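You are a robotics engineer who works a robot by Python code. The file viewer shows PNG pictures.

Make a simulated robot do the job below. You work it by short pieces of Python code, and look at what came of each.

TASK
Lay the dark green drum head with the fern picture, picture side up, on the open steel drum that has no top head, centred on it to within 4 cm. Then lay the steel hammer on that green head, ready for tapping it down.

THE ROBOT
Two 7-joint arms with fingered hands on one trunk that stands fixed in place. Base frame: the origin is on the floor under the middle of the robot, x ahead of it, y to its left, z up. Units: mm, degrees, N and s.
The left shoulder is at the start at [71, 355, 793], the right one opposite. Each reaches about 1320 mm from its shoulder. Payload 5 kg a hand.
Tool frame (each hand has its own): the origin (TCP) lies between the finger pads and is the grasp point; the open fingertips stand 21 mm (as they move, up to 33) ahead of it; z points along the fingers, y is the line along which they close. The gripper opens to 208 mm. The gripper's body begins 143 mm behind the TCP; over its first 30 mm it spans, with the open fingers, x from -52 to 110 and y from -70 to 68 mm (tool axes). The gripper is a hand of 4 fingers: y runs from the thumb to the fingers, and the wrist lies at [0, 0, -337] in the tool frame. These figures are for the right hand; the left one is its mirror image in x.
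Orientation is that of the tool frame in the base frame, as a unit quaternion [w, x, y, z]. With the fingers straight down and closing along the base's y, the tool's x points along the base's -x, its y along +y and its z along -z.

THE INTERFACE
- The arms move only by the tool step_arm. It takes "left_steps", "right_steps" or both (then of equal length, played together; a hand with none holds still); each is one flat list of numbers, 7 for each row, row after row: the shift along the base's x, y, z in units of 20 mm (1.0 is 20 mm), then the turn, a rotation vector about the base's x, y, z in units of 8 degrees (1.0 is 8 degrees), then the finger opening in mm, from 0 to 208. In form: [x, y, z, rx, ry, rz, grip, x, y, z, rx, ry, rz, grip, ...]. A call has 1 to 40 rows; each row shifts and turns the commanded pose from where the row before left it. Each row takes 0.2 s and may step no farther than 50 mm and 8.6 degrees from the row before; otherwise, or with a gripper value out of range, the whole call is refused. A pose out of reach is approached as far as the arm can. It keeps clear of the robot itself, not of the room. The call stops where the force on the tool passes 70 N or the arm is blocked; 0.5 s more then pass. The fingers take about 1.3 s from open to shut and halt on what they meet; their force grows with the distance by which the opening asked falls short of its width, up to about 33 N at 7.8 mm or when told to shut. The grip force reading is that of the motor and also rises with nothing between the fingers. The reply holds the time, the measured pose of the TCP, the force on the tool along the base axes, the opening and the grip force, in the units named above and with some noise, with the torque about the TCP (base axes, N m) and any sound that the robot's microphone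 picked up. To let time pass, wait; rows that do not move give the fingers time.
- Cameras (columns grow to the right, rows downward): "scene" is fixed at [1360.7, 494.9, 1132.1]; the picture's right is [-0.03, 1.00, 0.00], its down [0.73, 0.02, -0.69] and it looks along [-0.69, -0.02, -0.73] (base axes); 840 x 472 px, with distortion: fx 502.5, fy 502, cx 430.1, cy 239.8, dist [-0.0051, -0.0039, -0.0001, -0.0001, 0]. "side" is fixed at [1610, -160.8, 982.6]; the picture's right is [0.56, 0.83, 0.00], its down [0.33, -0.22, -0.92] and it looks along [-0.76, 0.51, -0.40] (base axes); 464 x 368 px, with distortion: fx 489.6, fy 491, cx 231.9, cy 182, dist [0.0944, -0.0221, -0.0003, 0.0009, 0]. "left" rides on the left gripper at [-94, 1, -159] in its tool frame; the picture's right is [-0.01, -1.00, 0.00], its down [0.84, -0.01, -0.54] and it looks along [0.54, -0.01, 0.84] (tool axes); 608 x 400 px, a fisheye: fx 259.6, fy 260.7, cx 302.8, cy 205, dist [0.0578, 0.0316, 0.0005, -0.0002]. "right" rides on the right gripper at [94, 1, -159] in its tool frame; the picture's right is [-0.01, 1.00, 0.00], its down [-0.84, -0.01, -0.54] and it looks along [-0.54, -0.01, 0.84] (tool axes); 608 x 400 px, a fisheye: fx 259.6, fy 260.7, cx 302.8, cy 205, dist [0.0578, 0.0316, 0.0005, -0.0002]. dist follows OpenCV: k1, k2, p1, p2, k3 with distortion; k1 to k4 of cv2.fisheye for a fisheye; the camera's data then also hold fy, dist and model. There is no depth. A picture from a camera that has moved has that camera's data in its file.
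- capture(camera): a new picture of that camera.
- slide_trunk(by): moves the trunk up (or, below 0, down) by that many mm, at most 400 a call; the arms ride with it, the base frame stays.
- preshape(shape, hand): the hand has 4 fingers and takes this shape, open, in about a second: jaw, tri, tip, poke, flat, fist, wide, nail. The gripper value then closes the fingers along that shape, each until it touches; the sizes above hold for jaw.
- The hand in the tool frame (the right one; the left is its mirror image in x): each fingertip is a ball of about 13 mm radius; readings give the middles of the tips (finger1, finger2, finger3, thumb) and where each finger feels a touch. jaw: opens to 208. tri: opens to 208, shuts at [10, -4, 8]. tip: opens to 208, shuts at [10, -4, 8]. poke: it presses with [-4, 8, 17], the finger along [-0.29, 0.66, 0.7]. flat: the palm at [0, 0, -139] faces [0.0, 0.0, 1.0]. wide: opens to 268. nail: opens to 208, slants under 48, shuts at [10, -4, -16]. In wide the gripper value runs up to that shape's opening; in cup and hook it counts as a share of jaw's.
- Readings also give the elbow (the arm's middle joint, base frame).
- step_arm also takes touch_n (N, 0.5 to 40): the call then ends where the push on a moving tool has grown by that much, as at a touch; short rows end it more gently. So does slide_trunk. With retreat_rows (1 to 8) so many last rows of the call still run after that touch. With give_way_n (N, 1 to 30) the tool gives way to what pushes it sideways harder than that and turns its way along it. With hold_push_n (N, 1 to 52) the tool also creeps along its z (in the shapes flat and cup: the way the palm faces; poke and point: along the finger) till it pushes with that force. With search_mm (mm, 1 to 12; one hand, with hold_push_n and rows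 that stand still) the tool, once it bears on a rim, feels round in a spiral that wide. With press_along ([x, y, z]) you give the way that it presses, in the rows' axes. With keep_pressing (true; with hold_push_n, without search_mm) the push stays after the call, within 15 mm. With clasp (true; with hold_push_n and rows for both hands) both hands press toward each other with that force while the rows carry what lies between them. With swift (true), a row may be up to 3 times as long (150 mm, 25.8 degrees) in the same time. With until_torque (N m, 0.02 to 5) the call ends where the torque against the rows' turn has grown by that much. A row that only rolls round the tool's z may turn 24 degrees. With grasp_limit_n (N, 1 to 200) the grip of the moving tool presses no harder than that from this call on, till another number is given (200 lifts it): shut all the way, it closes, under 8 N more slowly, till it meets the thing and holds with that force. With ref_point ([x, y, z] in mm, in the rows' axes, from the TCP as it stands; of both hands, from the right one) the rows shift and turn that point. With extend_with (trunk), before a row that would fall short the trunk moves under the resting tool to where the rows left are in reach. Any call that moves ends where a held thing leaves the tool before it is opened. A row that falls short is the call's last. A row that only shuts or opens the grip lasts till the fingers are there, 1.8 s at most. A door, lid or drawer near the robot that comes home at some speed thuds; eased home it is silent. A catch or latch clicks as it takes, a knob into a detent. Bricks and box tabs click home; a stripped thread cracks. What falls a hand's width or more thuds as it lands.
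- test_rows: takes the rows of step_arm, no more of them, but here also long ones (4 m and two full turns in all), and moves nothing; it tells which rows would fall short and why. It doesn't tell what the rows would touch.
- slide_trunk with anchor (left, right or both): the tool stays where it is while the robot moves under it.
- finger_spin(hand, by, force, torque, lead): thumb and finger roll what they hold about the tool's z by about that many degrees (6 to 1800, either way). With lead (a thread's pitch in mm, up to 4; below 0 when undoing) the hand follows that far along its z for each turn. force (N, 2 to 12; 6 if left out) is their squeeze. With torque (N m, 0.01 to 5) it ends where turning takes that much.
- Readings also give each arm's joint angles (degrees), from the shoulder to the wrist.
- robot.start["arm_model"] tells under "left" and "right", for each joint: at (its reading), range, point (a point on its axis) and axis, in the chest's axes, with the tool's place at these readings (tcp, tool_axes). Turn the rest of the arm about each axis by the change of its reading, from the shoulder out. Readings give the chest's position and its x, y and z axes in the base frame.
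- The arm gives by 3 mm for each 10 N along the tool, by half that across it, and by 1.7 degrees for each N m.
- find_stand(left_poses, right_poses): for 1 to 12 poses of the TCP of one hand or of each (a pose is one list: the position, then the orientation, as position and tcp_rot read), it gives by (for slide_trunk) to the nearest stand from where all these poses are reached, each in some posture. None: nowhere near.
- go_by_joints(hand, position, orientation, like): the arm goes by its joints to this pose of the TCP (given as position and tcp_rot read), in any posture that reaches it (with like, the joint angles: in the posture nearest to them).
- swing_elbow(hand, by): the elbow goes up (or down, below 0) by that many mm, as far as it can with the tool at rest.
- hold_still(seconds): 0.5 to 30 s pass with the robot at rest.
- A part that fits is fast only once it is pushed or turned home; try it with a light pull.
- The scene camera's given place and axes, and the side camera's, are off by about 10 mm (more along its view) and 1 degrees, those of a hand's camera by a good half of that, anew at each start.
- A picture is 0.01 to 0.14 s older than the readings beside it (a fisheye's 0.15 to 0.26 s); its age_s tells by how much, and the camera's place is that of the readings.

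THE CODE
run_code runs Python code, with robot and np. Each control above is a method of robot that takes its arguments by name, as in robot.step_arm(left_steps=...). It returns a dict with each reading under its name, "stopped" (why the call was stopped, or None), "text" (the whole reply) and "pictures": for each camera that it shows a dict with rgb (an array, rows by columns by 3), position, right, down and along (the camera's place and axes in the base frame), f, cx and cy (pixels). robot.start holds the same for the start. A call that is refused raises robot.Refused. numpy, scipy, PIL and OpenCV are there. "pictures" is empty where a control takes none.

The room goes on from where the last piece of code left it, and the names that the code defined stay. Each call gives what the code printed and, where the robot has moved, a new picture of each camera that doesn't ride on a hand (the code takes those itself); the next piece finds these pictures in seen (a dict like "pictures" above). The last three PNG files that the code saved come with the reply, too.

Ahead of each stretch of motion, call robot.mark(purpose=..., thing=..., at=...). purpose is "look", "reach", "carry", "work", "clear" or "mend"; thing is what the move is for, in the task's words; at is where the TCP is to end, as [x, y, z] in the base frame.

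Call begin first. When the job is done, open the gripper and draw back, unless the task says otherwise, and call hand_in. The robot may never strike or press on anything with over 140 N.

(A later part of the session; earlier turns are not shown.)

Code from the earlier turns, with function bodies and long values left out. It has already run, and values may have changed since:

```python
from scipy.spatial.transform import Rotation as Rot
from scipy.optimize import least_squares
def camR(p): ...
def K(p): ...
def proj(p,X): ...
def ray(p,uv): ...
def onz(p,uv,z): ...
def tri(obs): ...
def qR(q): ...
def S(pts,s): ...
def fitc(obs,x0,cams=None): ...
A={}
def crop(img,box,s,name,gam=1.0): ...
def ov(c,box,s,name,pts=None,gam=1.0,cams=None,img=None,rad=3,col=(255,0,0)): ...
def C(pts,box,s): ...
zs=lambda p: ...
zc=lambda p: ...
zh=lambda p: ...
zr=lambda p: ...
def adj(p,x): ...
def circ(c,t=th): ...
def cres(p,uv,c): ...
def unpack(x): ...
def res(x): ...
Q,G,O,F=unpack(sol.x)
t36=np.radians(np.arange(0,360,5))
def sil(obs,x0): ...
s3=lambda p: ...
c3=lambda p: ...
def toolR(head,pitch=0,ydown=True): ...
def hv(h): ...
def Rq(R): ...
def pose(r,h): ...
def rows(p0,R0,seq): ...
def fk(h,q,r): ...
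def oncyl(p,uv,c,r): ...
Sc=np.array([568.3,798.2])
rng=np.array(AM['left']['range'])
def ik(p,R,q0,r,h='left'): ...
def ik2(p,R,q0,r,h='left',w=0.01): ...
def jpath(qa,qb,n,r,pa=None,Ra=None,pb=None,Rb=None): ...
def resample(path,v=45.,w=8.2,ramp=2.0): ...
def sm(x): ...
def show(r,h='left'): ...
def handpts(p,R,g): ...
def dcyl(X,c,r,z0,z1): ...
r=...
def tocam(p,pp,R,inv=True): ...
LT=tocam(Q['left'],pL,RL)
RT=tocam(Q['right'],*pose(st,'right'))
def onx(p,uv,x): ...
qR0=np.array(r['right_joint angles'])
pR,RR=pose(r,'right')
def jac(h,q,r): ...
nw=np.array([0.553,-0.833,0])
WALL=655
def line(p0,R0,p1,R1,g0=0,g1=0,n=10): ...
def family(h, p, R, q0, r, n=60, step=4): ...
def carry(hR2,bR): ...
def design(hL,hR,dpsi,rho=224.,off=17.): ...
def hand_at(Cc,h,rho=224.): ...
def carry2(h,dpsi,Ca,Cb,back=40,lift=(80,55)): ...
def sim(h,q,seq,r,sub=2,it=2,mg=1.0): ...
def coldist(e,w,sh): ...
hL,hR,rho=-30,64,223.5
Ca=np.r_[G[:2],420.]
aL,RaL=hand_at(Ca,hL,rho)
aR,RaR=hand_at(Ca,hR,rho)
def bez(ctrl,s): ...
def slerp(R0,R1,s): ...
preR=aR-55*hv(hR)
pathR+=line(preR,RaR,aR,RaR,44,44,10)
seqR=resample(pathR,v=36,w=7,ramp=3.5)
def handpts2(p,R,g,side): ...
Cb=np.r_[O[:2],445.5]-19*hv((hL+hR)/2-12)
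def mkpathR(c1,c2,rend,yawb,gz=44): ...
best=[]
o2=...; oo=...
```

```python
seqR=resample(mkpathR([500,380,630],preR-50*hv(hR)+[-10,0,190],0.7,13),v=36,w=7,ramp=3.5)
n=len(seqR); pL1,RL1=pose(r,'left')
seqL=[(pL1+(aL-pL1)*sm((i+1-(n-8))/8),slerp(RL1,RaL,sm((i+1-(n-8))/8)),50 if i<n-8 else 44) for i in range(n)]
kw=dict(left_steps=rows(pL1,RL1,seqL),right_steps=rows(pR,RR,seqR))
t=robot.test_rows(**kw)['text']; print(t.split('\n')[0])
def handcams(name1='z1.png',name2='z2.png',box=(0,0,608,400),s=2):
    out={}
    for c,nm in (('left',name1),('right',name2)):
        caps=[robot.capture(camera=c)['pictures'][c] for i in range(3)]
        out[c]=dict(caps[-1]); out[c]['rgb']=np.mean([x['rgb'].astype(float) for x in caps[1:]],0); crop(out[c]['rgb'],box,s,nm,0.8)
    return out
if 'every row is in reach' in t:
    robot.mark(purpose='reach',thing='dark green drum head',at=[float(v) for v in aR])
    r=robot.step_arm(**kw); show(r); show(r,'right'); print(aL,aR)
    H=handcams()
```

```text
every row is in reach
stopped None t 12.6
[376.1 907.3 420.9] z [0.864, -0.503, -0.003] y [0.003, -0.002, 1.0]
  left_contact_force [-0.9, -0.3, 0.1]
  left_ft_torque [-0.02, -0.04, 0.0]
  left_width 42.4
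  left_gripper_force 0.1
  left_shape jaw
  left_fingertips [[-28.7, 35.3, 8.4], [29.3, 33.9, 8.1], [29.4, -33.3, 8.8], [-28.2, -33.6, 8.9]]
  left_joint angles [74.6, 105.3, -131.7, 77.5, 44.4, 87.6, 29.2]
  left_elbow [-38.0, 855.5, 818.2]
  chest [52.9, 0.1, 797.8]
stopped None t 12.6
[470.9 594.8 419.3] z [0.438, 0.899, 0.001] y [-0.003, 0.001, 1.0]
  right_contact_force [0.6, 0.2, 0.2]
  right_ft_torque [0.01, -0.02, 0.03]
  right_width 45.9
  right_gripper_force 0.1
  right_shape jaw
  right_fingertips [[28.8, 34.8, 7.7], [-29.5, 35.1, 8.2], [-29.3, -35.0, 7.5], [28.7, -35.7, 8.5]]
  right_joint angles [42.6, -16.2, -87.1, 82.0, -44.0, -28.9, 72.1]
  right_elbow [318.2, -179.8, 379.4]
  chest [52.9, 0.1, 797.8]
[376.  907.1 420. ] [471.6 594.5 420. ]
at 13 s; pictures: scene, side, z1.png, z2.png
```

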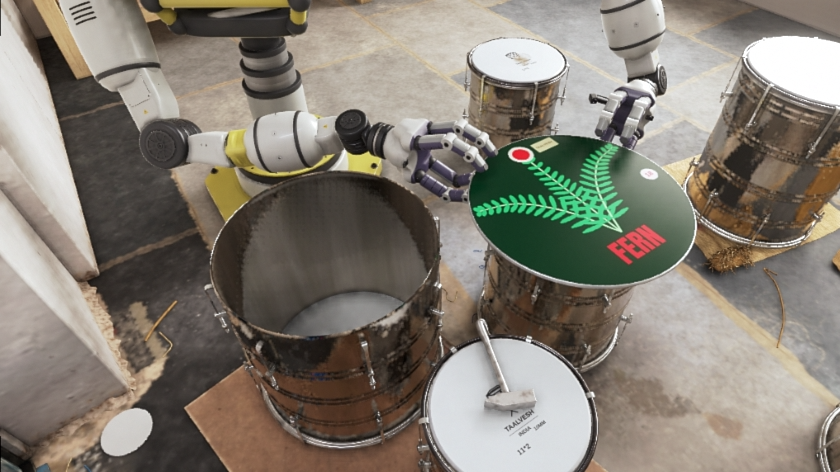

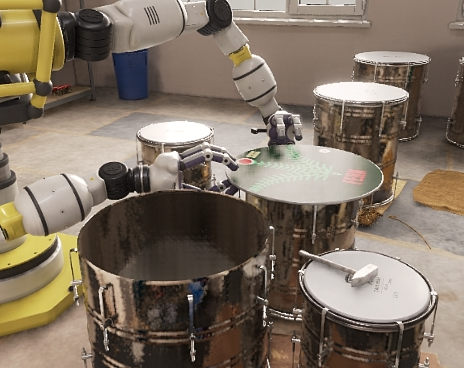

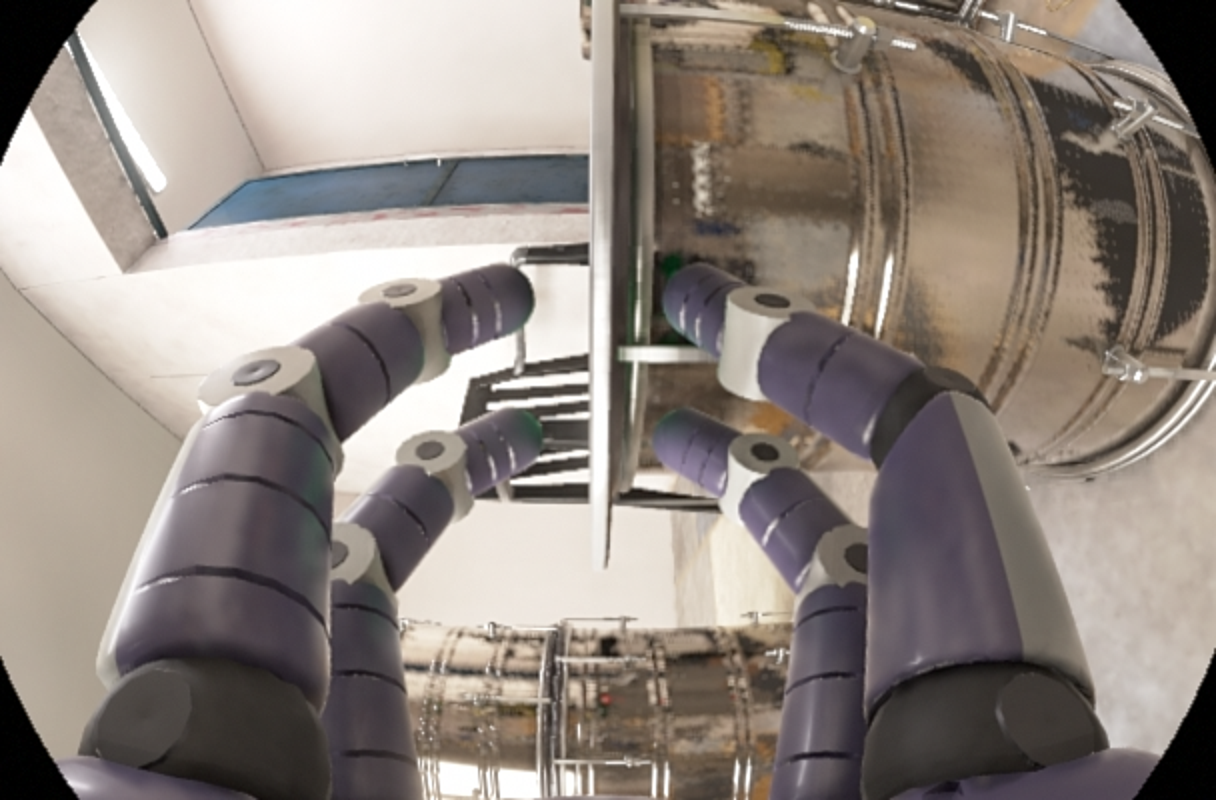

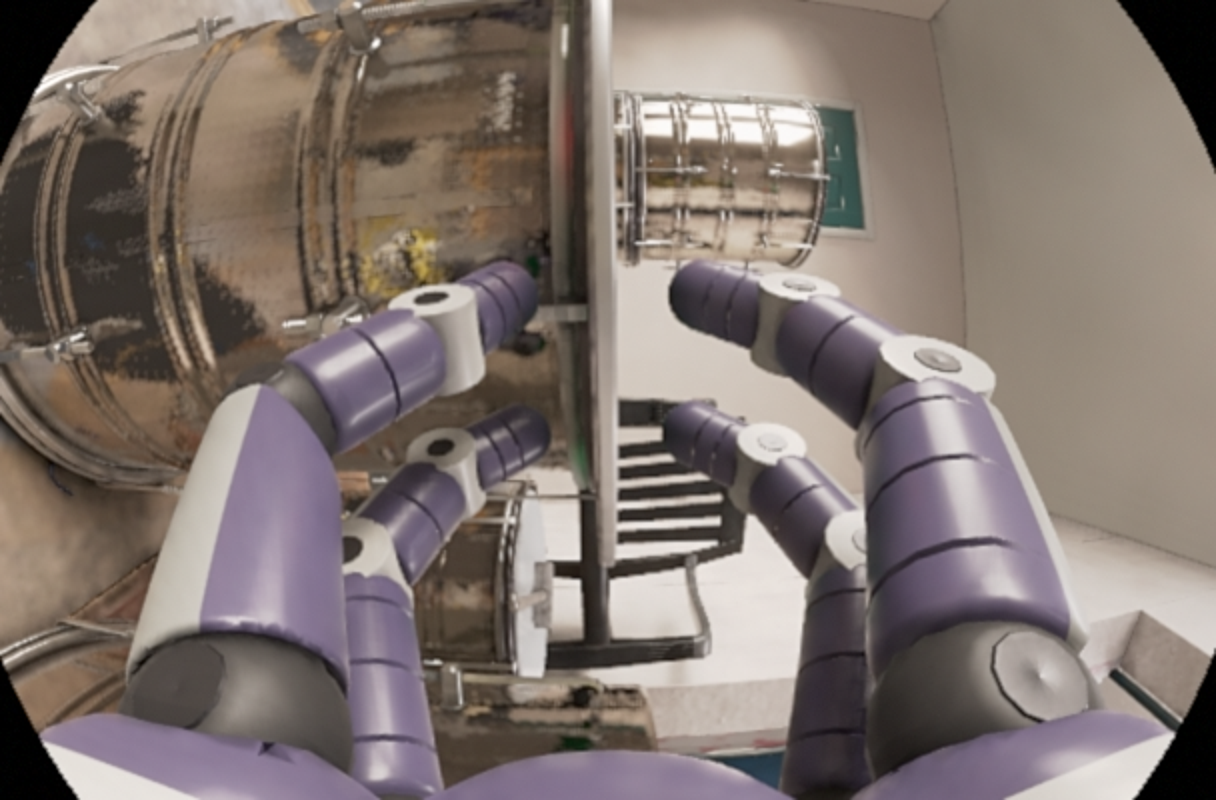

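```python
pL2,RL2=pose(r,'left'); pR2,RR2=pose(r,'right')
cL=tocam(LT,pL2,RL2,False); cR=tocam(RT,pR2,RR2,False); cL1=tocam(LT,pL1,RL1,False)
for cam,uv in ((cL,(600,570)),(cL1,(601,507)),(cR,(608,566))):
    d=ray(cam,S(uv,2))[0][:2]; d/=np.linalg.norm(d); v=G[:2]-cam['position'][:2]; print('tangent radius',abs(d[0]*v[1]-d[1]*v[0]))
for h,(p,R) in (('left',(pL2,RL2)),('right',(pR2,RR2))):
    T=R.apply(r[h+'_fingertips'])+p; print(h,G[3]-np.linalg.norm(T[:,:2]-G[:2],axis=1),T[:,2])
qR=np.array(r['right_joint angles']); qL=np.array(r['left_joint angles'])
cs=carry2(hR,-12,Ca,Cb,lift=(55,50))[2:]
o2=sim('right',qR,cs,r)
for i,x in enumerate(o2): print(i,cs[i][0].round(),x[0].round(),x[1].round(),round(WALL-x[1]@nw))
for i in (7,9,11):
    fam=family('right',cs[i][0],cs[i][1],o2[i][0],r,n=70)
    print('at',i)
    for q,e in fam[::6][:7]:
        o3=sim('right',q,cs[i+1:],r,sub=1); print('  ',q.round(),e.round(),'->',round(min(WALL-x[1]@nw for x in o3)))
T=np.r_[RL2.apply(r['left_fingertips'])+pL2,RR2.apply(r['right_fingertips'])+pR2]
ov('scene',(420,100,680,230),6,'z1.png',np.r_[T,circ(G,t36)],cams=Q,img=seen['scene']['rgb'],gam=0.7)
```

```text
tangent radius 234.77939622490072
tangent radius 234.24069745974614
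tangent radius 235.58454142171433
left [15.4 15.2 15.7 15.8] [456.2 454.8 387.6 387.3]
right [14.6 15.2 14.6 15.4] [454.  454.5 384.4 383.5]
0 [471. 594. 438.] [ 44. -16. -87.  84. -41. -31.  71.] [ 330. -178.  390.] 324
1 [471. 594. 457.] [ 46. -16. -88.  85. -38. -32.  69.] [ 341. -177.  397.] 319
2 [471. 594. 475.] [ 47. -17. -88.  87. -36. -34.  68.] [ 351. -175.  405.] 315
3 [478. 553. 477.] [ 47. -12. -88.  93. -35. -36.  67.] [ 360. -211.  396.] 281
4 [485. 513. 478.] [ 48.  -8. -88.  98. -34. -38.  66.] [ 366. -247.  390.] 247
5 [492. 472. 480.] [ 48.  -4. -87. 103. -34. -40.  66.] [ 370. -283.  385.] 215
6 [499. 432. 482.] [ 48.   0. -87. 108. -33. -41.  65.] [ 372. -320.  382.] 183
7 [507. 391. 484.] [ 47.   4. -86. 112. -33. -42.  65.] [ 373. -357.  380.] 152
8 [514. 351. 485.] [ 47.   9. -86. 116. -33. -42.  65.] [ 371. -394.  381.] 122
9 [521. 310. 487.] [ 47.  13. -85. 120. -33. -42.  65.] [ 367. -432.  383.] 92
10 [528. 270. 489.] [ 47.  17. -84. 123. -33. -42.  66.] [ 361. -470.  388.] 64
11 [535. 230. 490.] [ 46.  22. -83. 126. -34. -42.  67.] [ 352. -508.  395.] 37
12 [543. 190. 492.] [ 46.  26. -82. 129. -34. -41.  68.] [ 341. -547.  404.] 11
13 [550. 149. 494.] [ 45.  31. -81. 132. -35. -39.  69.] [ 328. -585.  415.] -13
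14 [557. 109. 496.] [ 44.  36. -79. 134. -36. -38.  71.] [ 312. -622.  430.] -36
15 [557. 109. 470.] [ 42.  36. -79. 132. -39. -35.  73.] [ 295. -622.  419.] -27
16 [557. 109. 446.] [ 39.  35. -78. 129. -43. -33.  75.] [ 278. -621.  409.] -17
17 [545.  94. 446.] [ 37.  38. -78. 131. -45. -32.  75.] [ 264. -637.  413.] -22
18 [533.  78. 446.] [ 36.  40. -77. 133. -46. -32.  76.] [ 249. -653.  418.] -26
at 7
   [ -7. -23. -44. 112.  28. -36. -54.] [ -54. -134.  351.] -> 412
   [  1. -16. -50. 112.  19. -31. -35.] [   2. -189.  316.] -> 294
   [  8. -10. -55. 112.   8. -29. -17.] [  60. -235.  297.] -> 219
   [ 15.  -6. -60. 112.  -3. -29.   2.] [ 119. -272.  292.] -> 165
   [ 23.  -2. -66. 112. -13. -30.  21.] [ 182. -305.  297.] -> 113
   [ 31.   1. -73. 112. -23. -33.  39.] [ 253. -332.  316.] -> 53
   [ 42.   4. -82. 112. -31. -38.  57.] [ 332. -351.  354.] -> -7
at 9
   [-11. -22. -38. 120.  33. -42. -59.] [ -83. -142.  356.] -> 469
   [ -3. -13. -44. 120.  26. -36. -42.] [ -30. -213.  314.] -> 338
   [  4.  -6. -49. 120.  16. -32. -24.] [  28. -271.  292.] -> 248
   [ 11.  -1. -55. 120.   5. -30.  -5.] [  88. -318.  284.] -> 187
   [ 18.   4. -61. 120.  -7. -30.  13.] [ 149. -357.  288.] -> 139
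   [ 26.   8. -67. 120. -17. -32.  31.] [ 215. -390.  304.] -> 81
   [ 36.  11. -75. 120. -27. -36.  49.] [ 288. -416.  334.] -> 22
at 11
   [-14. -22. -31. 126.  38. -48. -63.] [-101. -147.  361.] -> 515
   [ -6. -11. -37. 126.  32. -40. -47.] [ -53. -234.  313.] -> 381
   [  1.  -3. -43. 126.  23. -34. -29.] [   3. -306.  290.] -> 277
   [  8.   4. -48. 126.  12. -31. -11.] [  60. -363.  283.] -> 209
   [ 14.   9. -54. 126.   1. -30.   7.] [ 118. -409.  288.] -> 158
   [ 22.  14. -61. 126. -11. -31.  25.] [ 178. -447.  302.] -> 106
   [ 30.  18. -69. 126. -22. -34.  42.] [ 243. -478.  328.] -> 48
at 13 s; pictures: z1.png
```

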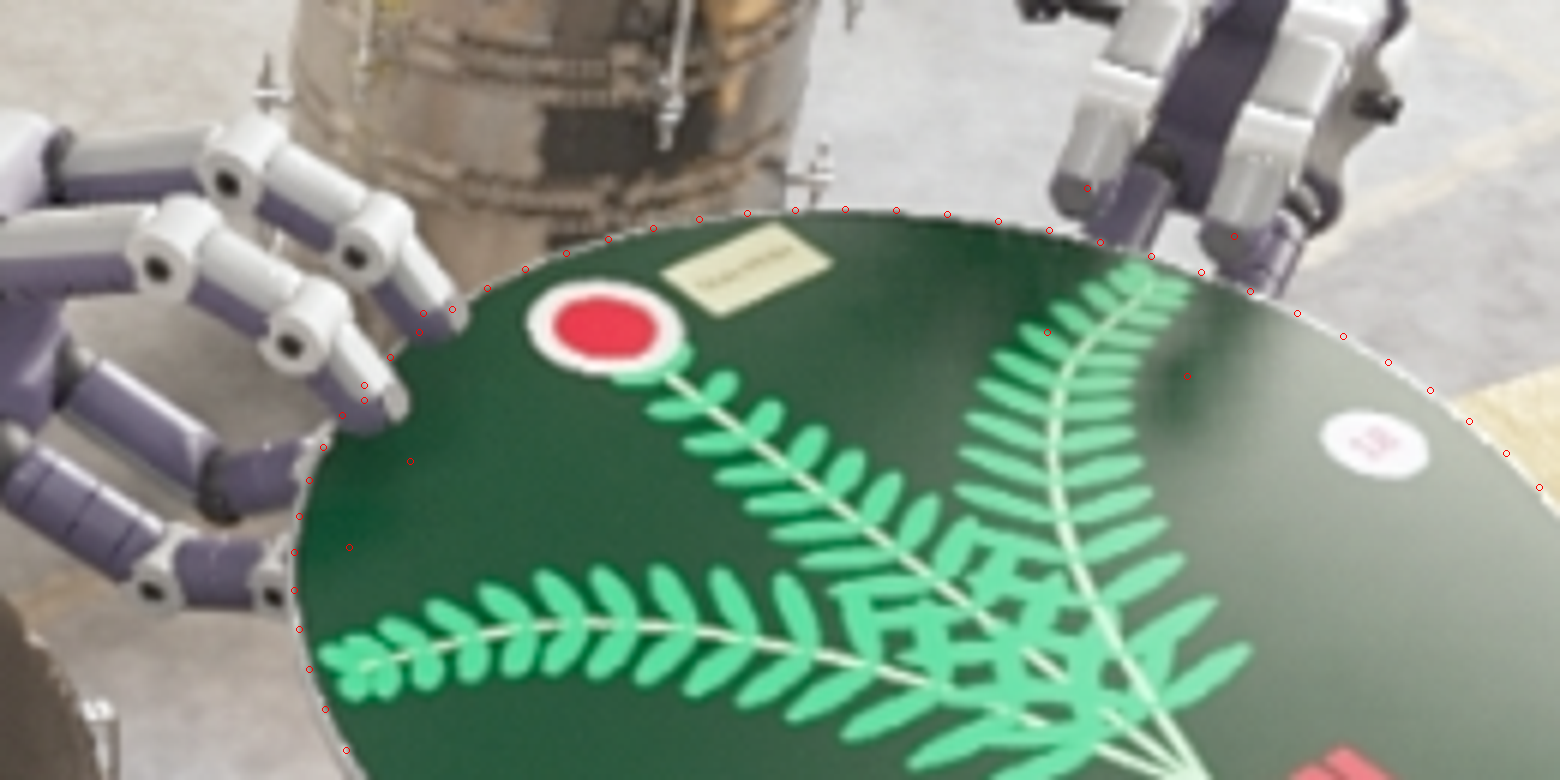

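```python
robot.mark(purpose='reach',thing='dark green drum head',at=[float(v) for v in aR])
z=[0,0,0,0,0,0,0]
r=robot.step_arm(left_steps=z*2,right_steps=z*2); show(r); show(r,'right'); print(r['text'])
H=handcams(box=(160,100,450,310),s=4)
```

```text
stopped None t 15.2
Traceback (most recent call last):
  File "code21", line 4, in <module>
    r=robot.step_arm(left_steps=z*2,right_steps=z*2); show(r); show(r,'right'); print(r['text'])
                                                      ~~~~^^^
  File "code10", line 16, in show
    p,R=pose(r,h); M=R.as_matrix()
        ~~~~^^^^^
  File "code7", line 10, in pose
    def pose(r,h): return np.array(r[h+'_position'],float),qR(r[h+'_tcp_rot'])
                                                           ~~^^^^^^^^^^^^^^^^^
TypeError: 'numpy.ndarray' object is not callable
at 15 s; pictures: scene, side
```

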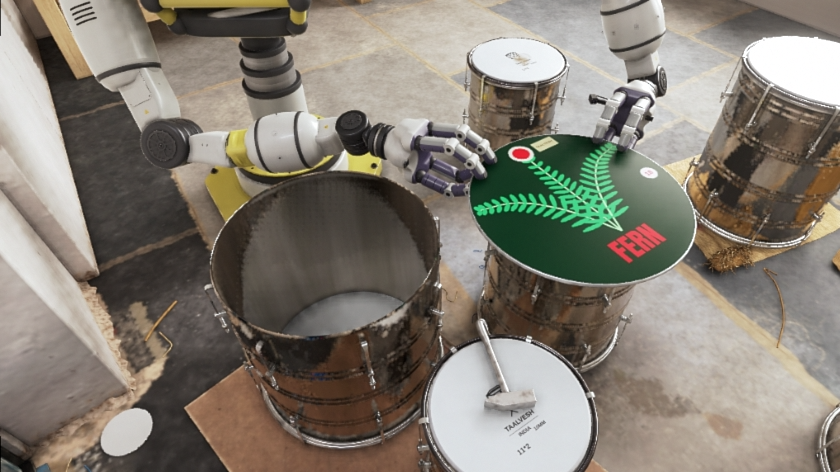

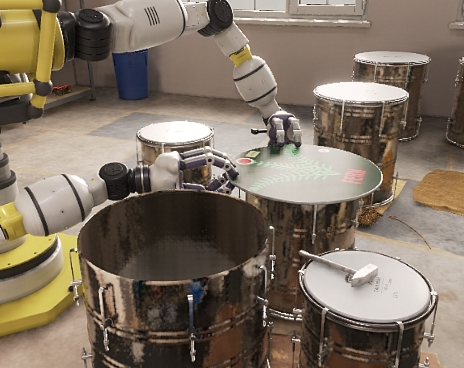

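```python
def qR(q): return Rot.from_quat([q[1],q[2],q[3],q[0]])
print(r['text'])
H=handcams(box=(160,100,450,310),s=4)
```

```text
time_s: 15.2
left_position: [374.9, 904.3, 422.3]
left_tcp_rot: [0.617, 0.612, 0.347, 0.354]
left_contact_force: [-0.3, -4.2, 3.2]
left_mean force: [0.27, -0.81, 0.99]
left_ft_torque: [-0.07, -0.48, -0.23]
left_width: 2.8
left_gripper_force: 33.1
left_shape: jaw
left_fingertips: [[-29.2, 11.3, 7.0], [29.3, 11.0, 5.5], [28.8, -11.5, 6.8], [-28.7, -14.3, 7.6]]
left_touch: [[-29.9, 1.7, 6.9], [29.2, 1.2, 5.2], [31.9, -5.5, -0.3], [-29.9, -6.9, 0.7]]
left_joint angles: [74.9, 104.8, -132.4, 77.1, 44.8, 88.8, 28.7]
left_elbow: [-31.3, 857.5, 813.9]
right_position: [470.7, 596.5, 421.4]
right_tcp_rot: [0.161, 0.156, 0.686, 0.693]
right_contact_force: [0.3, 4.4, -0.4]
right_mean force: [0.1, 0.78, 0.04]
right_ft_torque: [0.4, -0.33, 0.13]
right_width: 4.3
right_gripper_force: 32.8
right_shape: jaw
right_fingertips: [[28.7, 11.5, 7.3], [-28.8, 12.9, 5.8], [-28.6, -13.4, 7.1], [29.3, -11.4, 6.7]]
right_touch: [[30.2, 3.4, 6.6], [-29.1, 2.7, 6.0], [-30.5, -5.7, 1.1], [31.5, -5.4, -3.3]]
right_joint angles: [42.1, -16.3, -86.7, 81.5, -45.5, -27.9, 72.8]
right_elbow: [315.1, -176.3, 380.3]
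left joints allow a turn about the tool's z of: [260.0, -150.0]
right joints allow a turn about the tool's z of: [10.0, -70.0]
trunk travel left (down, up): [-175.0, 446.0]
chest position: [52.8, -0.1, 797.8]
chest axes: [[0.979, 0.0001, -0.2041], [-0.0001, 1.0, 0.0001], [0.2041, -0.0001, 0.979]]
at 15 s; pictures: z1.png, z2.png
```

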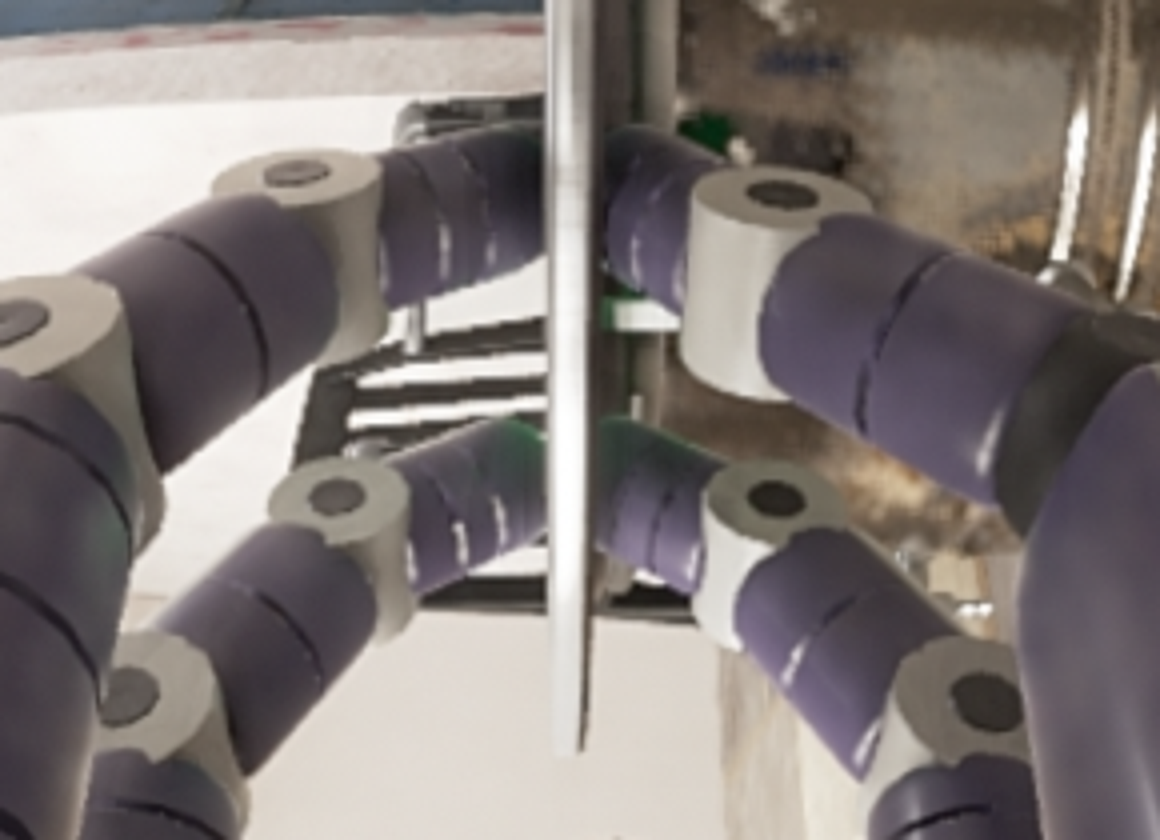

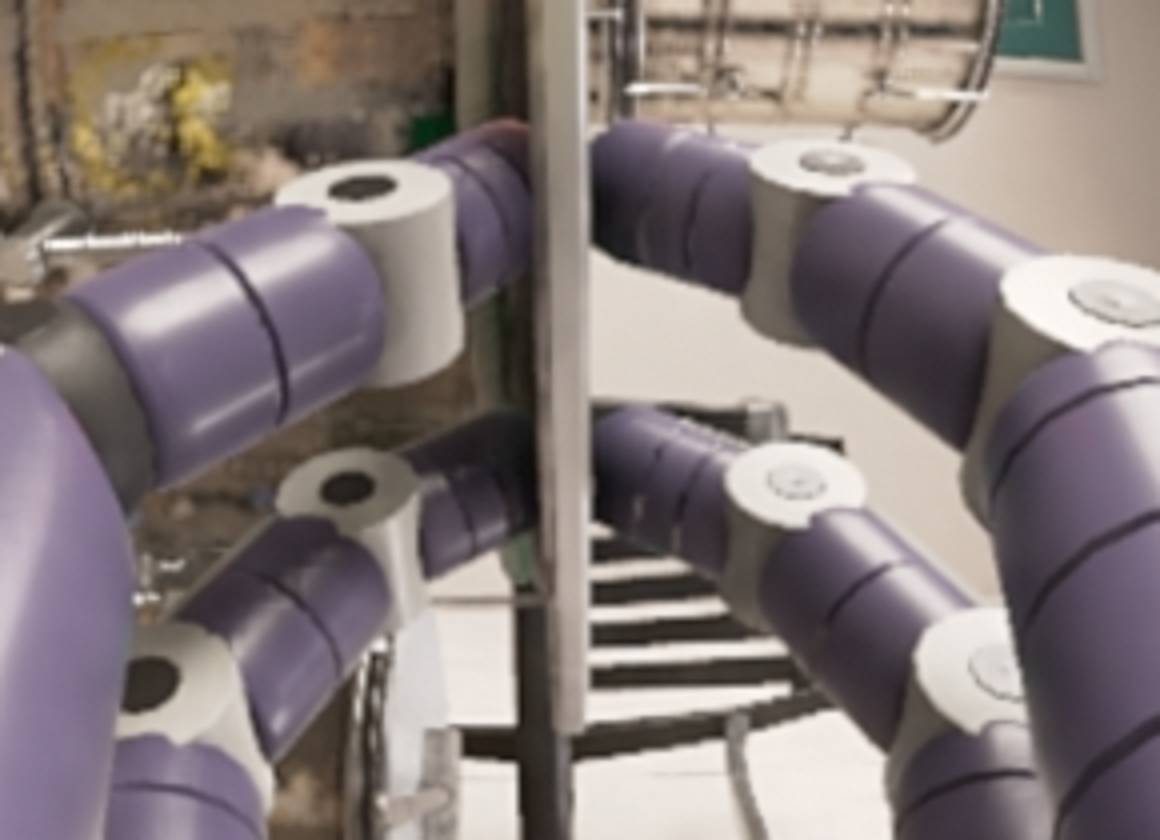

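```python
robot.mark(purpose='carry',thing='dark green drum head',at=[471.,595.,475.])
dz=[3,7,10,12,12,8,3]
st_=sum([[0,0,d/20,0,0,0,0] for d in dz],[])
r=robot.step_arm(left_steps=st_,right_steps=st_); print(r['text'])
H=handcams()
crop(robot.capture(camera='side')['pictures']['side']['rgb'],(160,90,420,260),5,'z3.png',0.9)
```

```text
time_s: 17.0
left_position: [375.9, 903.9, 475.5]
left_tcp_rot: [0.619, 0.611, 0.354, 0.344]
left_contact_force: [2.0, -6.4, -0.8]
left_ft_torque: [-0.57, 0.09, -0.19]
left_width: 2.8
left_gripper_force: 33.0
left_shape: jaw
left_fingertips: [[-29.6, 11.6, 6.7], [29.0, 8.6, 5.6], [29.7, -12.0, 6.9], [-30.3, -11.7, 6.3]]
left_touch: [[-30.0, 3.1, 6.0], [29.4, 0.0, 5.5], [31.5, -6.1, 4.3], [-29.8, -6.1, -0.2]]
left_joint angles: [72.5, 111.2, -122.8, 82.0, 39.4, 84.4, 35.3]
left_elbow: [-76.7, 841.2, 849.4]
right_position: [470.3, 596.5, 475.9]
right_tcp_rot: [0.153, 0.159, 0.686, 0.693]
right_contact_force: [-1.4, 6.5, -0.6]
right_ft_torque: [0.45, 0.26, 0.29]
right_width: 4.3
right_gripper_force: 33.0
right_shape: jaw
right_fingertips: [[28.5, 11.6, 6.0], [-29.1, 8.3, 5.3], [-28.6, -13.4, 7.1], [29.8, -10.0, 5.7]]
right_touch: [[29.5, 3.7, 4.9], [-28.6, -0.6, 4.1], [-30.1, -8.1, 1.6], [29.6, -3.4, 1.6]]
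right_joint angles: [47.4, -16.7, -87.8, 86.4, -36.1, -33.2, 69.1]
right_elbow: [351.8, -172.6, 406.9]
left joints allow a turn about the tool's z of: [270.0, -140.0]
right joints allow a turn about the tool's z of: [10.0, -50.0]
trunk travel left (down, up): [-175.0, 446.0]
chest position: [53.0, -0.0, 797.7]
chest axes: [[0.9789, 0.0, -0.2044], [0.0, 1.0, 0.0], [0.2044, 0.0, 0.9789]]
at 17 s; pictures: scene, side, z1.png, z2.png, z3.png
```

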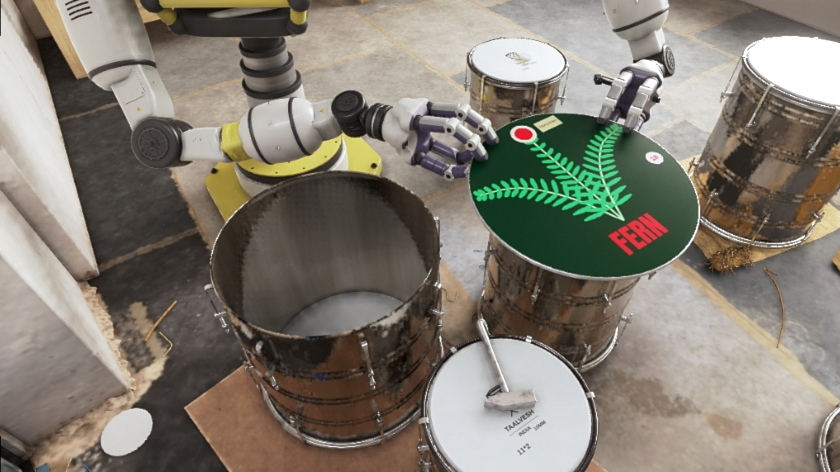

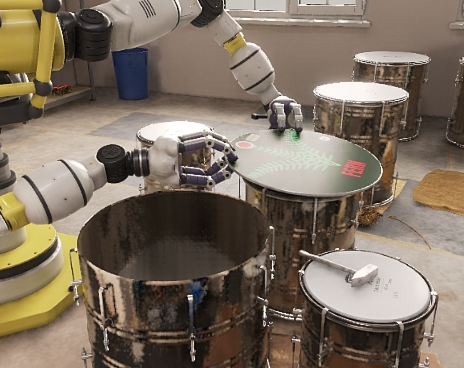

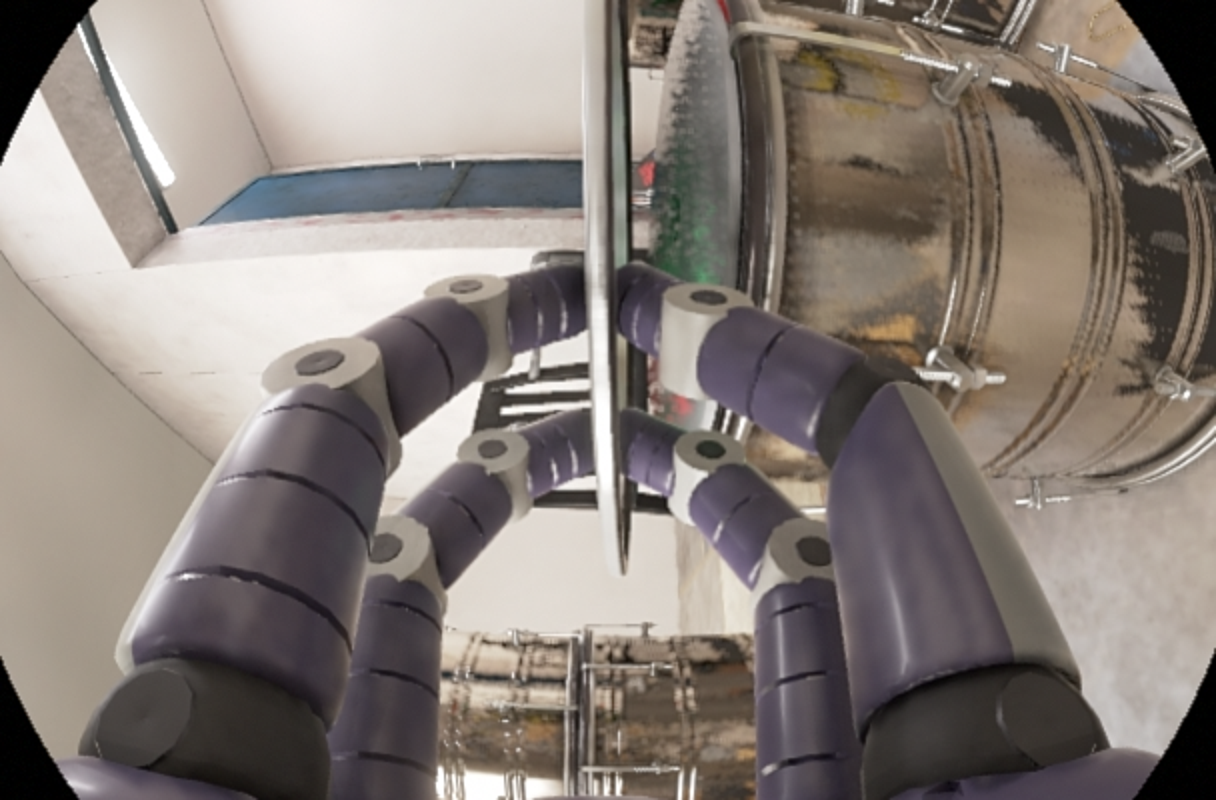

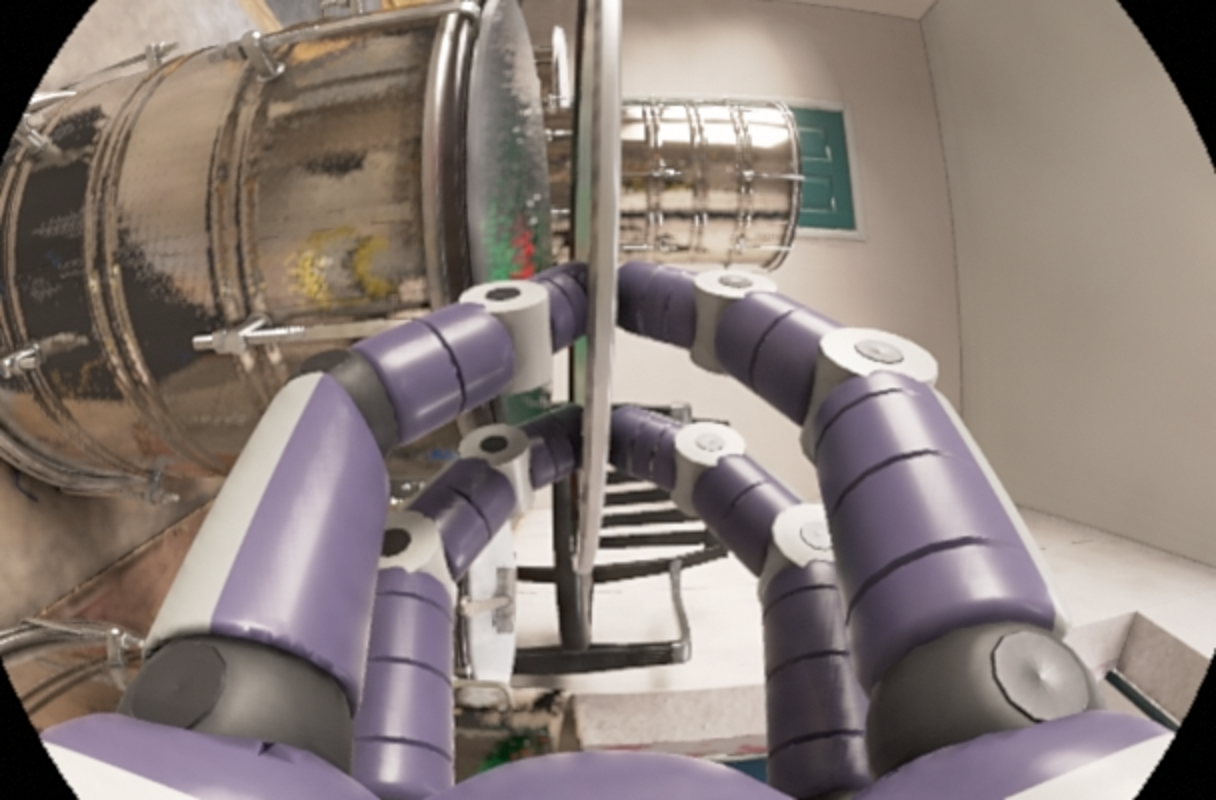

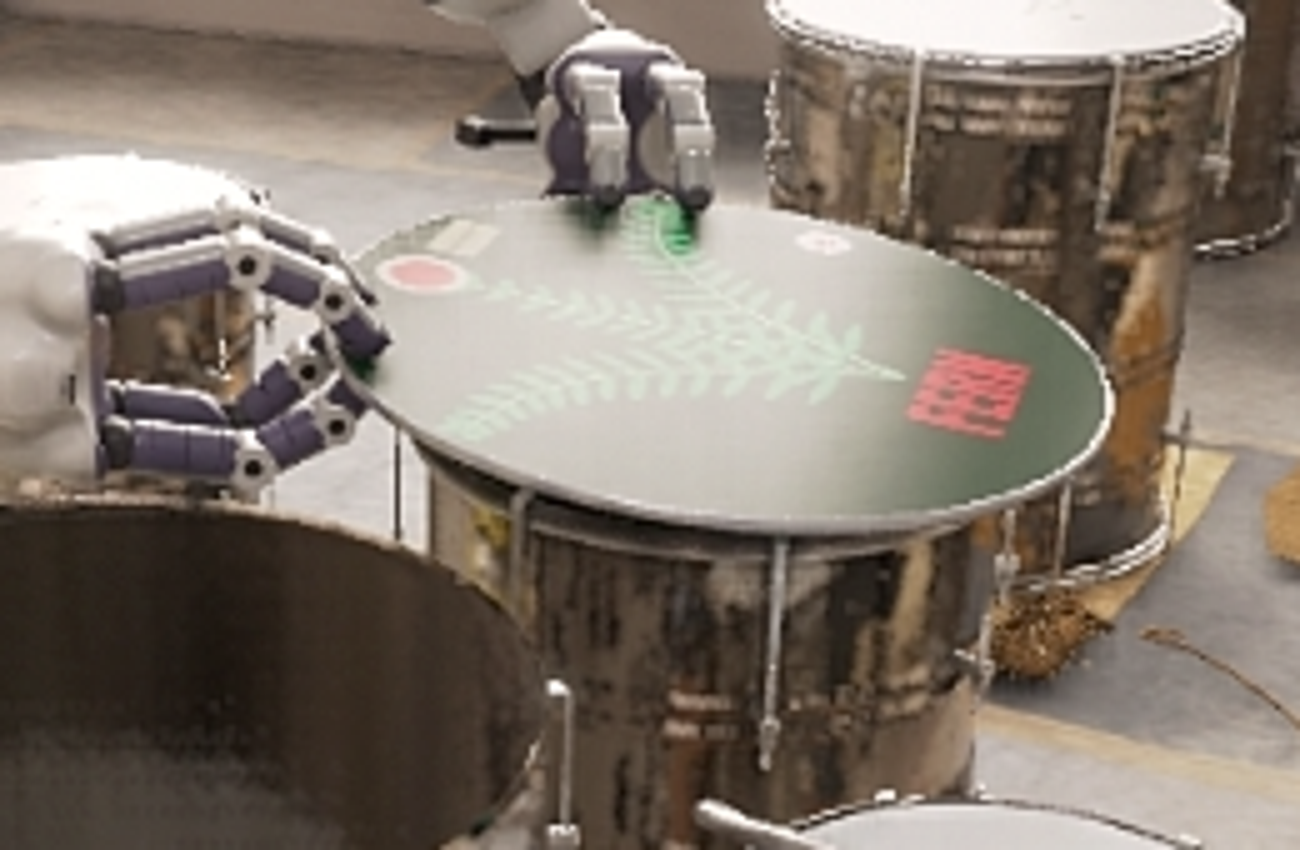

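```python
from scipy.ndimage import gaussian_filter, map_coordinates
gx,gy=np.meshgrid(np.arange(-220,221,3.),np.arange(-220,221,3.)); m_=np.hypot(gx,gy)<205
HP=np.c_[gx[m_],gy[m_],np.zeros(m_.sum())]
def fimg(img,s):
    img=img.astype(float); a=img[...,1]-img[...,0]; b=img.mean(2)
    return [gaussian_filter(x,s)-gaussian_filter(x,s*2+3) for x in (a,b)]
def samp(f,uv): return map_coordinates(f,[uv[:,1],uv[:,0]],order=1,mode='nearest')
def headpose(imgs,x0,cams=('scene','side'),mask=None):
    x=np.array(x0,float); hp=HP if mask is None else HP[mask]
    for s in (4,2,1):
        ref={c:[samp(f,proj(Q[c],hp+G[:3])) for f in fimg(A[c],s)] for c in cams}; cur={c:fimg(imgs[c],s) for c in cams}
        def f(x):
            X=Rot.from_rotvec(np.radians(x[3:])).apply(hp)+x[:3]; o=[]
            for c in cams:
                uv=proj(Q[c],X); v=samp(cur[c][0],uv); a=ref[c][0]; o.append(v/v.std()-a/a.std())
            return np.concatenate(o)
        sol=least_squares(f,x,loss='soft_l1',f_scale=0.5,diff_step=None,x_scale=[1,1,1,.3,.3,.3],max_nfev=40); x=sol.x
    R=Rot.from_rotvec(np.radians(x[3:])); n=R.apply([0,0,1])
    print('head centre',x[:3],'rotvec',x[3:],'tilt %.1f toward %.0f'%(np.degrees(np.arccos(n[2])),np.degrees(np.arctan2(n[1],n[0]))),'res %.2f'%sol.fun.std())
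    return x[:3],R
def grab(n=3): return {c:np.mean([robot.capture(camera=c)['pictures'][c]['rgb'].astype(float) for i in range(n)],0) for c in('scene','side')}
I=grab(); hc,hRot=headpose(I,[570,795,468,-1,4,0])
rim=hRot.apply(circ([0,0,0,G[3]],t36))+hc; print(rim[:,2].min(),rim[:,2].max())
ov('scene',(420,80,720,300),4,'z1.png',rim,cams=Q,img=I['scene'],gam=0.8,rad=2)
crop(H['left']['rgb'],(260,90,350,300),6,'z2.png',0.8)
```

```text
head centre [565.7 793.6 462.3] rotvec [-1.1  5.2 -0.4] tilt 5.3 toward 12 res 0.32
440.7909353793453 483.83933632318787
at 17 s; pictures: z1.png, z2.png
```

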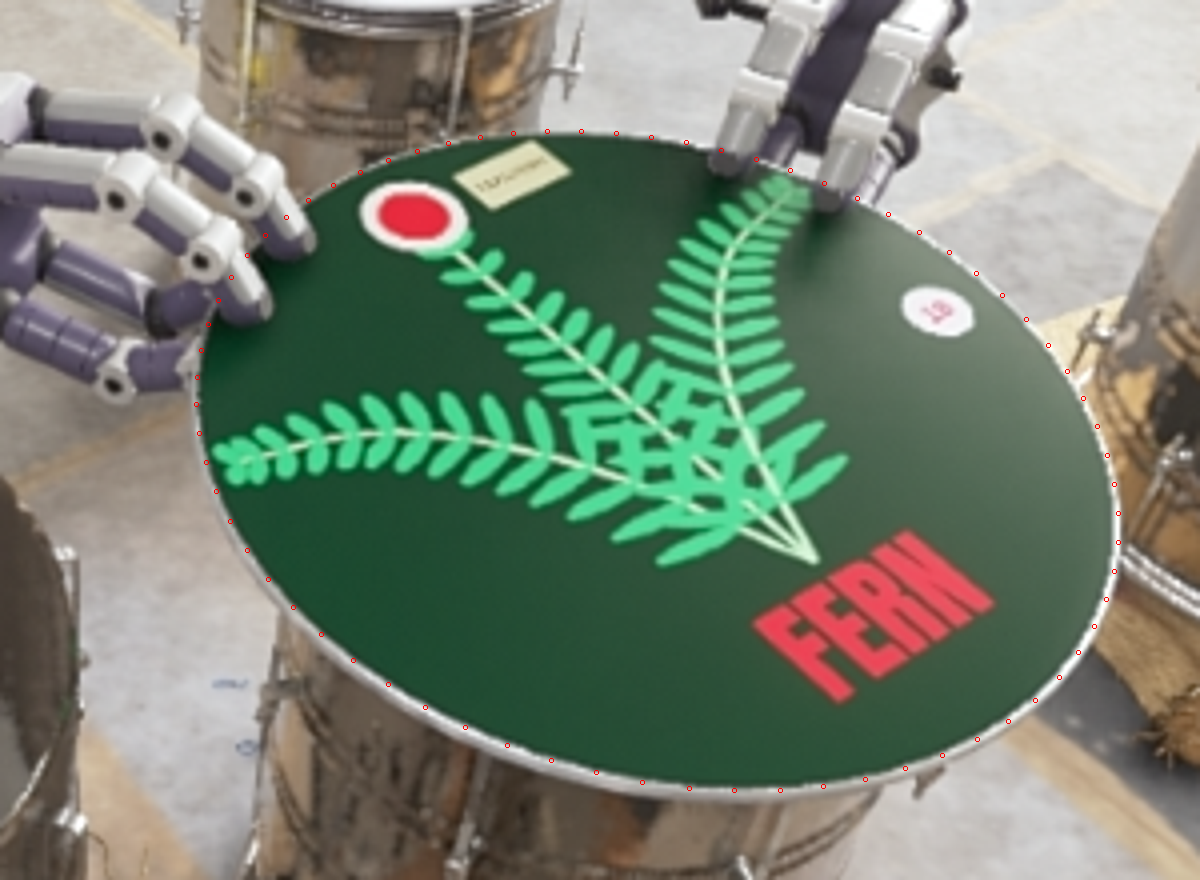

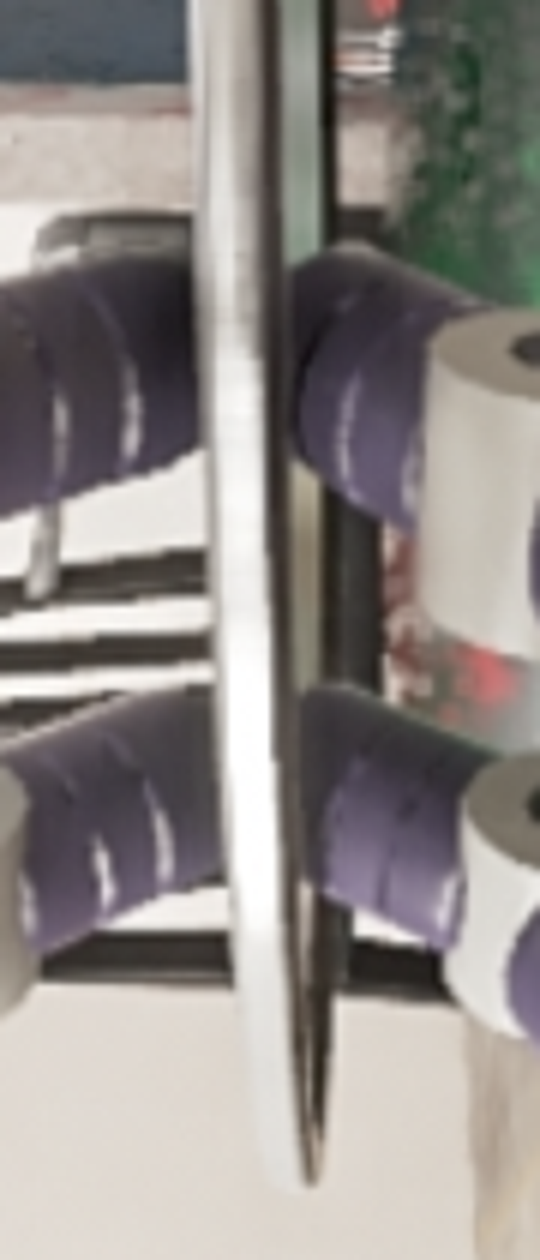

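```python
def relposes(r,hc,hRot):
    return {h:(hRot.inv().apply(pose(r,h)[0]-hc),hRot.inv()*pose(r,h)[1]) for h in('left','right')}
rel=relposes(r,hc,hRot)
def handsat(c,R,rel): return {h:(R.apply(rel[h][0])+c,R*rel[h][1]) for h in rel}
Rfin=Rot.from_euler('z',-12.4,degrees=True)
def lowtips(c,R,rel,r):
    hs=handsat(c,R,rel); return np.concatenate([hs[h][1].apply(np.array(r[h+'_fingertips'])[2:])+hs[h][0] for h in hs])
print('tips from head centre',np.linalg.norm(lowtips(np.zeros(3),Rfin,rel,r)[:,:2],axis=1))
for off in (18,20,22,24):
    c=np.r_[O[:2],446.5]-off*hv(5); T=lowtips(c,Rfin,rel,r); d=T[:,:2]-O[:2]; print(off,np.linalg.norm(d,axis=1),np.degrees(np.arctan2(d[:,1],d[:,0]))%360,T[:,2])
cfin=np.r_[O[:2],446.5]-22*hv(5)
def mkcarry(ctrl):
    out=[]
    for s in np.linspace(0,1,81):
        c=bez(ctrl,s); tl=sm(s/0.35); yaw=-0.4-12*sm(s)
        R0t=Rot.from_euler('z',0.4,degrees=True)*hRot
        out.append((c,Rot.from_euler('z',yaw,degrees=True)*slerp(R0t,Rot.identity(),tl),0))
    return out
def evalc(hp,rel,q,verbose=True):
    sq={h:[(*handsat(c,R,rel)[h],0) for c,R,g in hp] for h in rel}
    oo={h:sim(h,q[h],sq[h],r,sub=1) for h in rel}
    for i,(c,R,g) in enumerate(hp):
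        a=handpts2(*sq['left'][i],-1); b=handpts2(*sq['right'][i],1); rim=R.apply(circ([0,0,-7,G[3]],t36))+c
        f=lambda X:(int(min(dcyl(X,O,213,0,442),dcyl(X,O,233,0,420))),int(dcyl(X,Sc,190,0,422)))
        x=oo['right'][i]
        if verbose: print(i,c.round(),'L',f(a),'R',f(b),'rim',f(rim),x[0].round(),x[1].round(),'wall',round(WALL-x[1]@nw),'Lq',oo['left'][i][0].round())
    return sq,oo
ctrl=[hc,hc+[-10,-10,75],[520,640,560],[600,300,570],cfin+[-12,0,70],cfin+[0,0,22]]
hp=resample(mkcarry(ctrl),v=30,w=3,ramp=2)
qq={h:np.array(r[h+'_joint angles']) for h in rel}
sq,oo=evalc(hp,rel,qq)
print(robot.test_rows(left_steps=rows(*pose(r,'left'),sq['left']),right_steps=rows(*pose(r,'right'),sq['right']))['text'].split('\n')[:2])
```

```text
tips from head centre [213.9 215.3 213.3 215.2]
18 [224.7 229.5 224.1 229.5] [133.6 148.7 236.2 221.4] [434.4 431.9 436.6 436.2]
20 [225.9 231.1 225.3 231.1] [134.  149.  235.8 221.1] [434.4 431.9 436.6 436.2]
22 [227.2 232.7 226.6 232.7] [134.4 149.3 235.4 220.8] [434.4 431.9 436.6 436.2]
24 [228.5 234.4 227.9 234.3] [134.8 149.6 235.  220.5] [434.4 431.9 436.6 436.2]
0 [565. 792. 470.] L (450, 52) R (79, 56) rim (72, 40) [ 48. -17. -88.  87. -35. -34.  69.] [ 355. -175.  408.] wall 313 Lq [  72.  112. -122.   83.   39.   84.   36.]
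1 [561. 781. 489.] L (446, 61) R (82, 77) rim (78, 49) [ 49. -16. -88.  90. -34. -36.  67.] [ 363. -181.  411.] wall 303 Lq [  72.  114. -120.   85.   38.   83.   36.]
2 [557. 758. 507.] L (431, 64) R (83, 102) rim (75, 66) [ 49. -14. -88.  95. -34. -38.  66.] [ 369. -199.  408.] wall 285 Lq [  71.  116. -119.   89.   37.   82.   34.]
3 [555. 730. 519.] L (413, 64) R (82, 125) rim (72, 81) [ 49. -11. -89.  99. -34. -40.  65.] [ 373. -220.  403.] wall 265 Lq [  71.  118. -118.   93.   37.   81.   32.]
4 [554. 702. 527.] L (392, 65) R (80, 147) rim (76, 93) [ 49.  -9. -89. 103. -35. -42.  64.] [ 376. -243.  398.] wall 245 Lq [  71.  119. -118.   97.   36.   80.   30.]
5 [555. 672. 533.] L (371, 68) R (73, 170) rim (83, 102) [ 49.  -6. -89. 107. -35. -43.  63.] [ 379. -267.  394.] wall 223 Lq [  71.  120. -118.  101.   36.   78.   29.]
6 [558. 643. 538.] L (349, 66) R (69, 193) rim (88, 108) [ 49.  -3. -89. 111. -35. -44.  62.] [ 380. -291.  391.] wall 202 Lq [  71.  121. -117.  105.   36.   76.   27.]
7 [561. 613. 542.] L (327, 63) R (67, 217) rim (92, 112) [ 49.  -0. -89. 114. -35. -46.  62.] [ 382. -316.  389.] wall 181 Lq [  71.  122. -117.  108.   35.   74.   26.]
8 [565. 583. 544.] L (305, 62) R (64, 241) rim (95, 115) [ 49.   3. -89. 118. -35. -46.  62.] [ 383. -341.  388.] wall 159 Lq [  71.  122. -116.  112.   35.   71.   24.]
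9 [570. 554. 546.] L (283, 62) R (63, 265) rim (96, 116) [ 49.   5. -89. 121. -35. -47.  61.] [ 382. -367.  387.] wall 138 Lq [  71.  122. -116.  115.   35.   69.   23.]
10 [576. 524. 547.] L (261, 63) R (62, 289) rim (97, 117) [ 49.   8. -88. 124. -35. -47.  62.] [ 381. -394.  388.] wall 116 Lq [  71.  122. -116.  118.   35.   66.   21.]
11 [582. 495. 547.] L (238, 64) R (63, 313) rim (97, 117) [ 49.  12. -88. 126. -35. -47.  62.] [ 378. -421.  389.] wall 95 Lq [  71.  122. -116.  121.   36.   64.   19.]
12 [590. 466. 546.] L (216, 67) R (64, 336) rim (97, 117) [ 48.  15. -88. 129. -36. -47.  62.] [ 374. -449.  392.] wall 74 Lq [  72.  121. -116.  124.   36.   61.   18.]
13 [598. 438. 544.] L (194, 71) R (63, 359) rim (95, 115) [ 48.  18. -87. 131. -36. -46.  63.] [ 368. -478.  395.] wall 54 Lq [  72.  120. -117.  126.   37.   58.   16.]
14 [608. 409. 542.] L (172, 76) R (61, 382) rim (92, 112) [ 48.  21. -87. 132. -37. -45.  64.] [ 361. -506.  400.] wall 34 Lq [  73.  118. -117.  128.   38.   55.   14.]
15 [619. 382. 538.] L (151, 82) R (59, 404) rim (88, 108) [ 47.  25. -86. 134. -38. -44.  65.] [ 352. -534.  405.] wall 15 Lq [  74.  116. -118.  130.   40.   53.   11.]
16 [631. 355. 532.] L (129, 81) R (58, 425) rim (82, 105) [ 47.  28. -85. 134. -39. -42.  67.] [ 342. -561.  411.] wall -1 Lq [  76.  113. -119.  131.   42.   50.    8.]
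17 [645. 330. 524.] L (103, 80) R (56, 445) rim (74, 108) [ 46.  31. -84. 135. -40. -40.  69.] [ 330. -586.  417.] wall -15 Lq [  78.  110. -120.  131.   44.   48.    5.]
18 [661. 307. 512.] L (76, 76) R (53, 461) rim (63, 113) [ 44.  34. -82. 134. -43. -38.  71.] [ 317. -606.  421.] wall -25 Lq [  79.  106. -122.  131.   47.   47.    2.]
19 [679. 291. 494.] L (46, 68) R (42, 472) rim (45, 116) [ 43.  35. -81. 132. -45. -35.  74.] [ 303. -619.  421.] wall -28 Lq [  81.  102. -123.  129.   50.   46.   -1.]
20 [690. 286. 476.] L (25, 62) R (27, 473) rim (26, 114) [ 41.  35. -79. 130. -48. -33.  76.] [ 292. -621.  416.] wall -24 Lq [  81.   99. -125.  127.   52.   48.   -3.]
21 [692. 286. 468.] L (18, 60) R (21, 473) rim (19, 112) [ 40.  35. -79. 129. -49. -32.  77.] [ 288. -621.  414.] wall -21 Lq [  81.   98. -125.  126.   52.   48.   -3.]
['every row is in reach', 'left fingertips at the last pose, as now bent (base frame): [[513.0, 410.0, 477.0], [552.0, 454.0, 477.0], [554.0, 453.0, 456.0], [515.0, 409.0, 453.0]]']
at 17 s; pictures: scene, side
```

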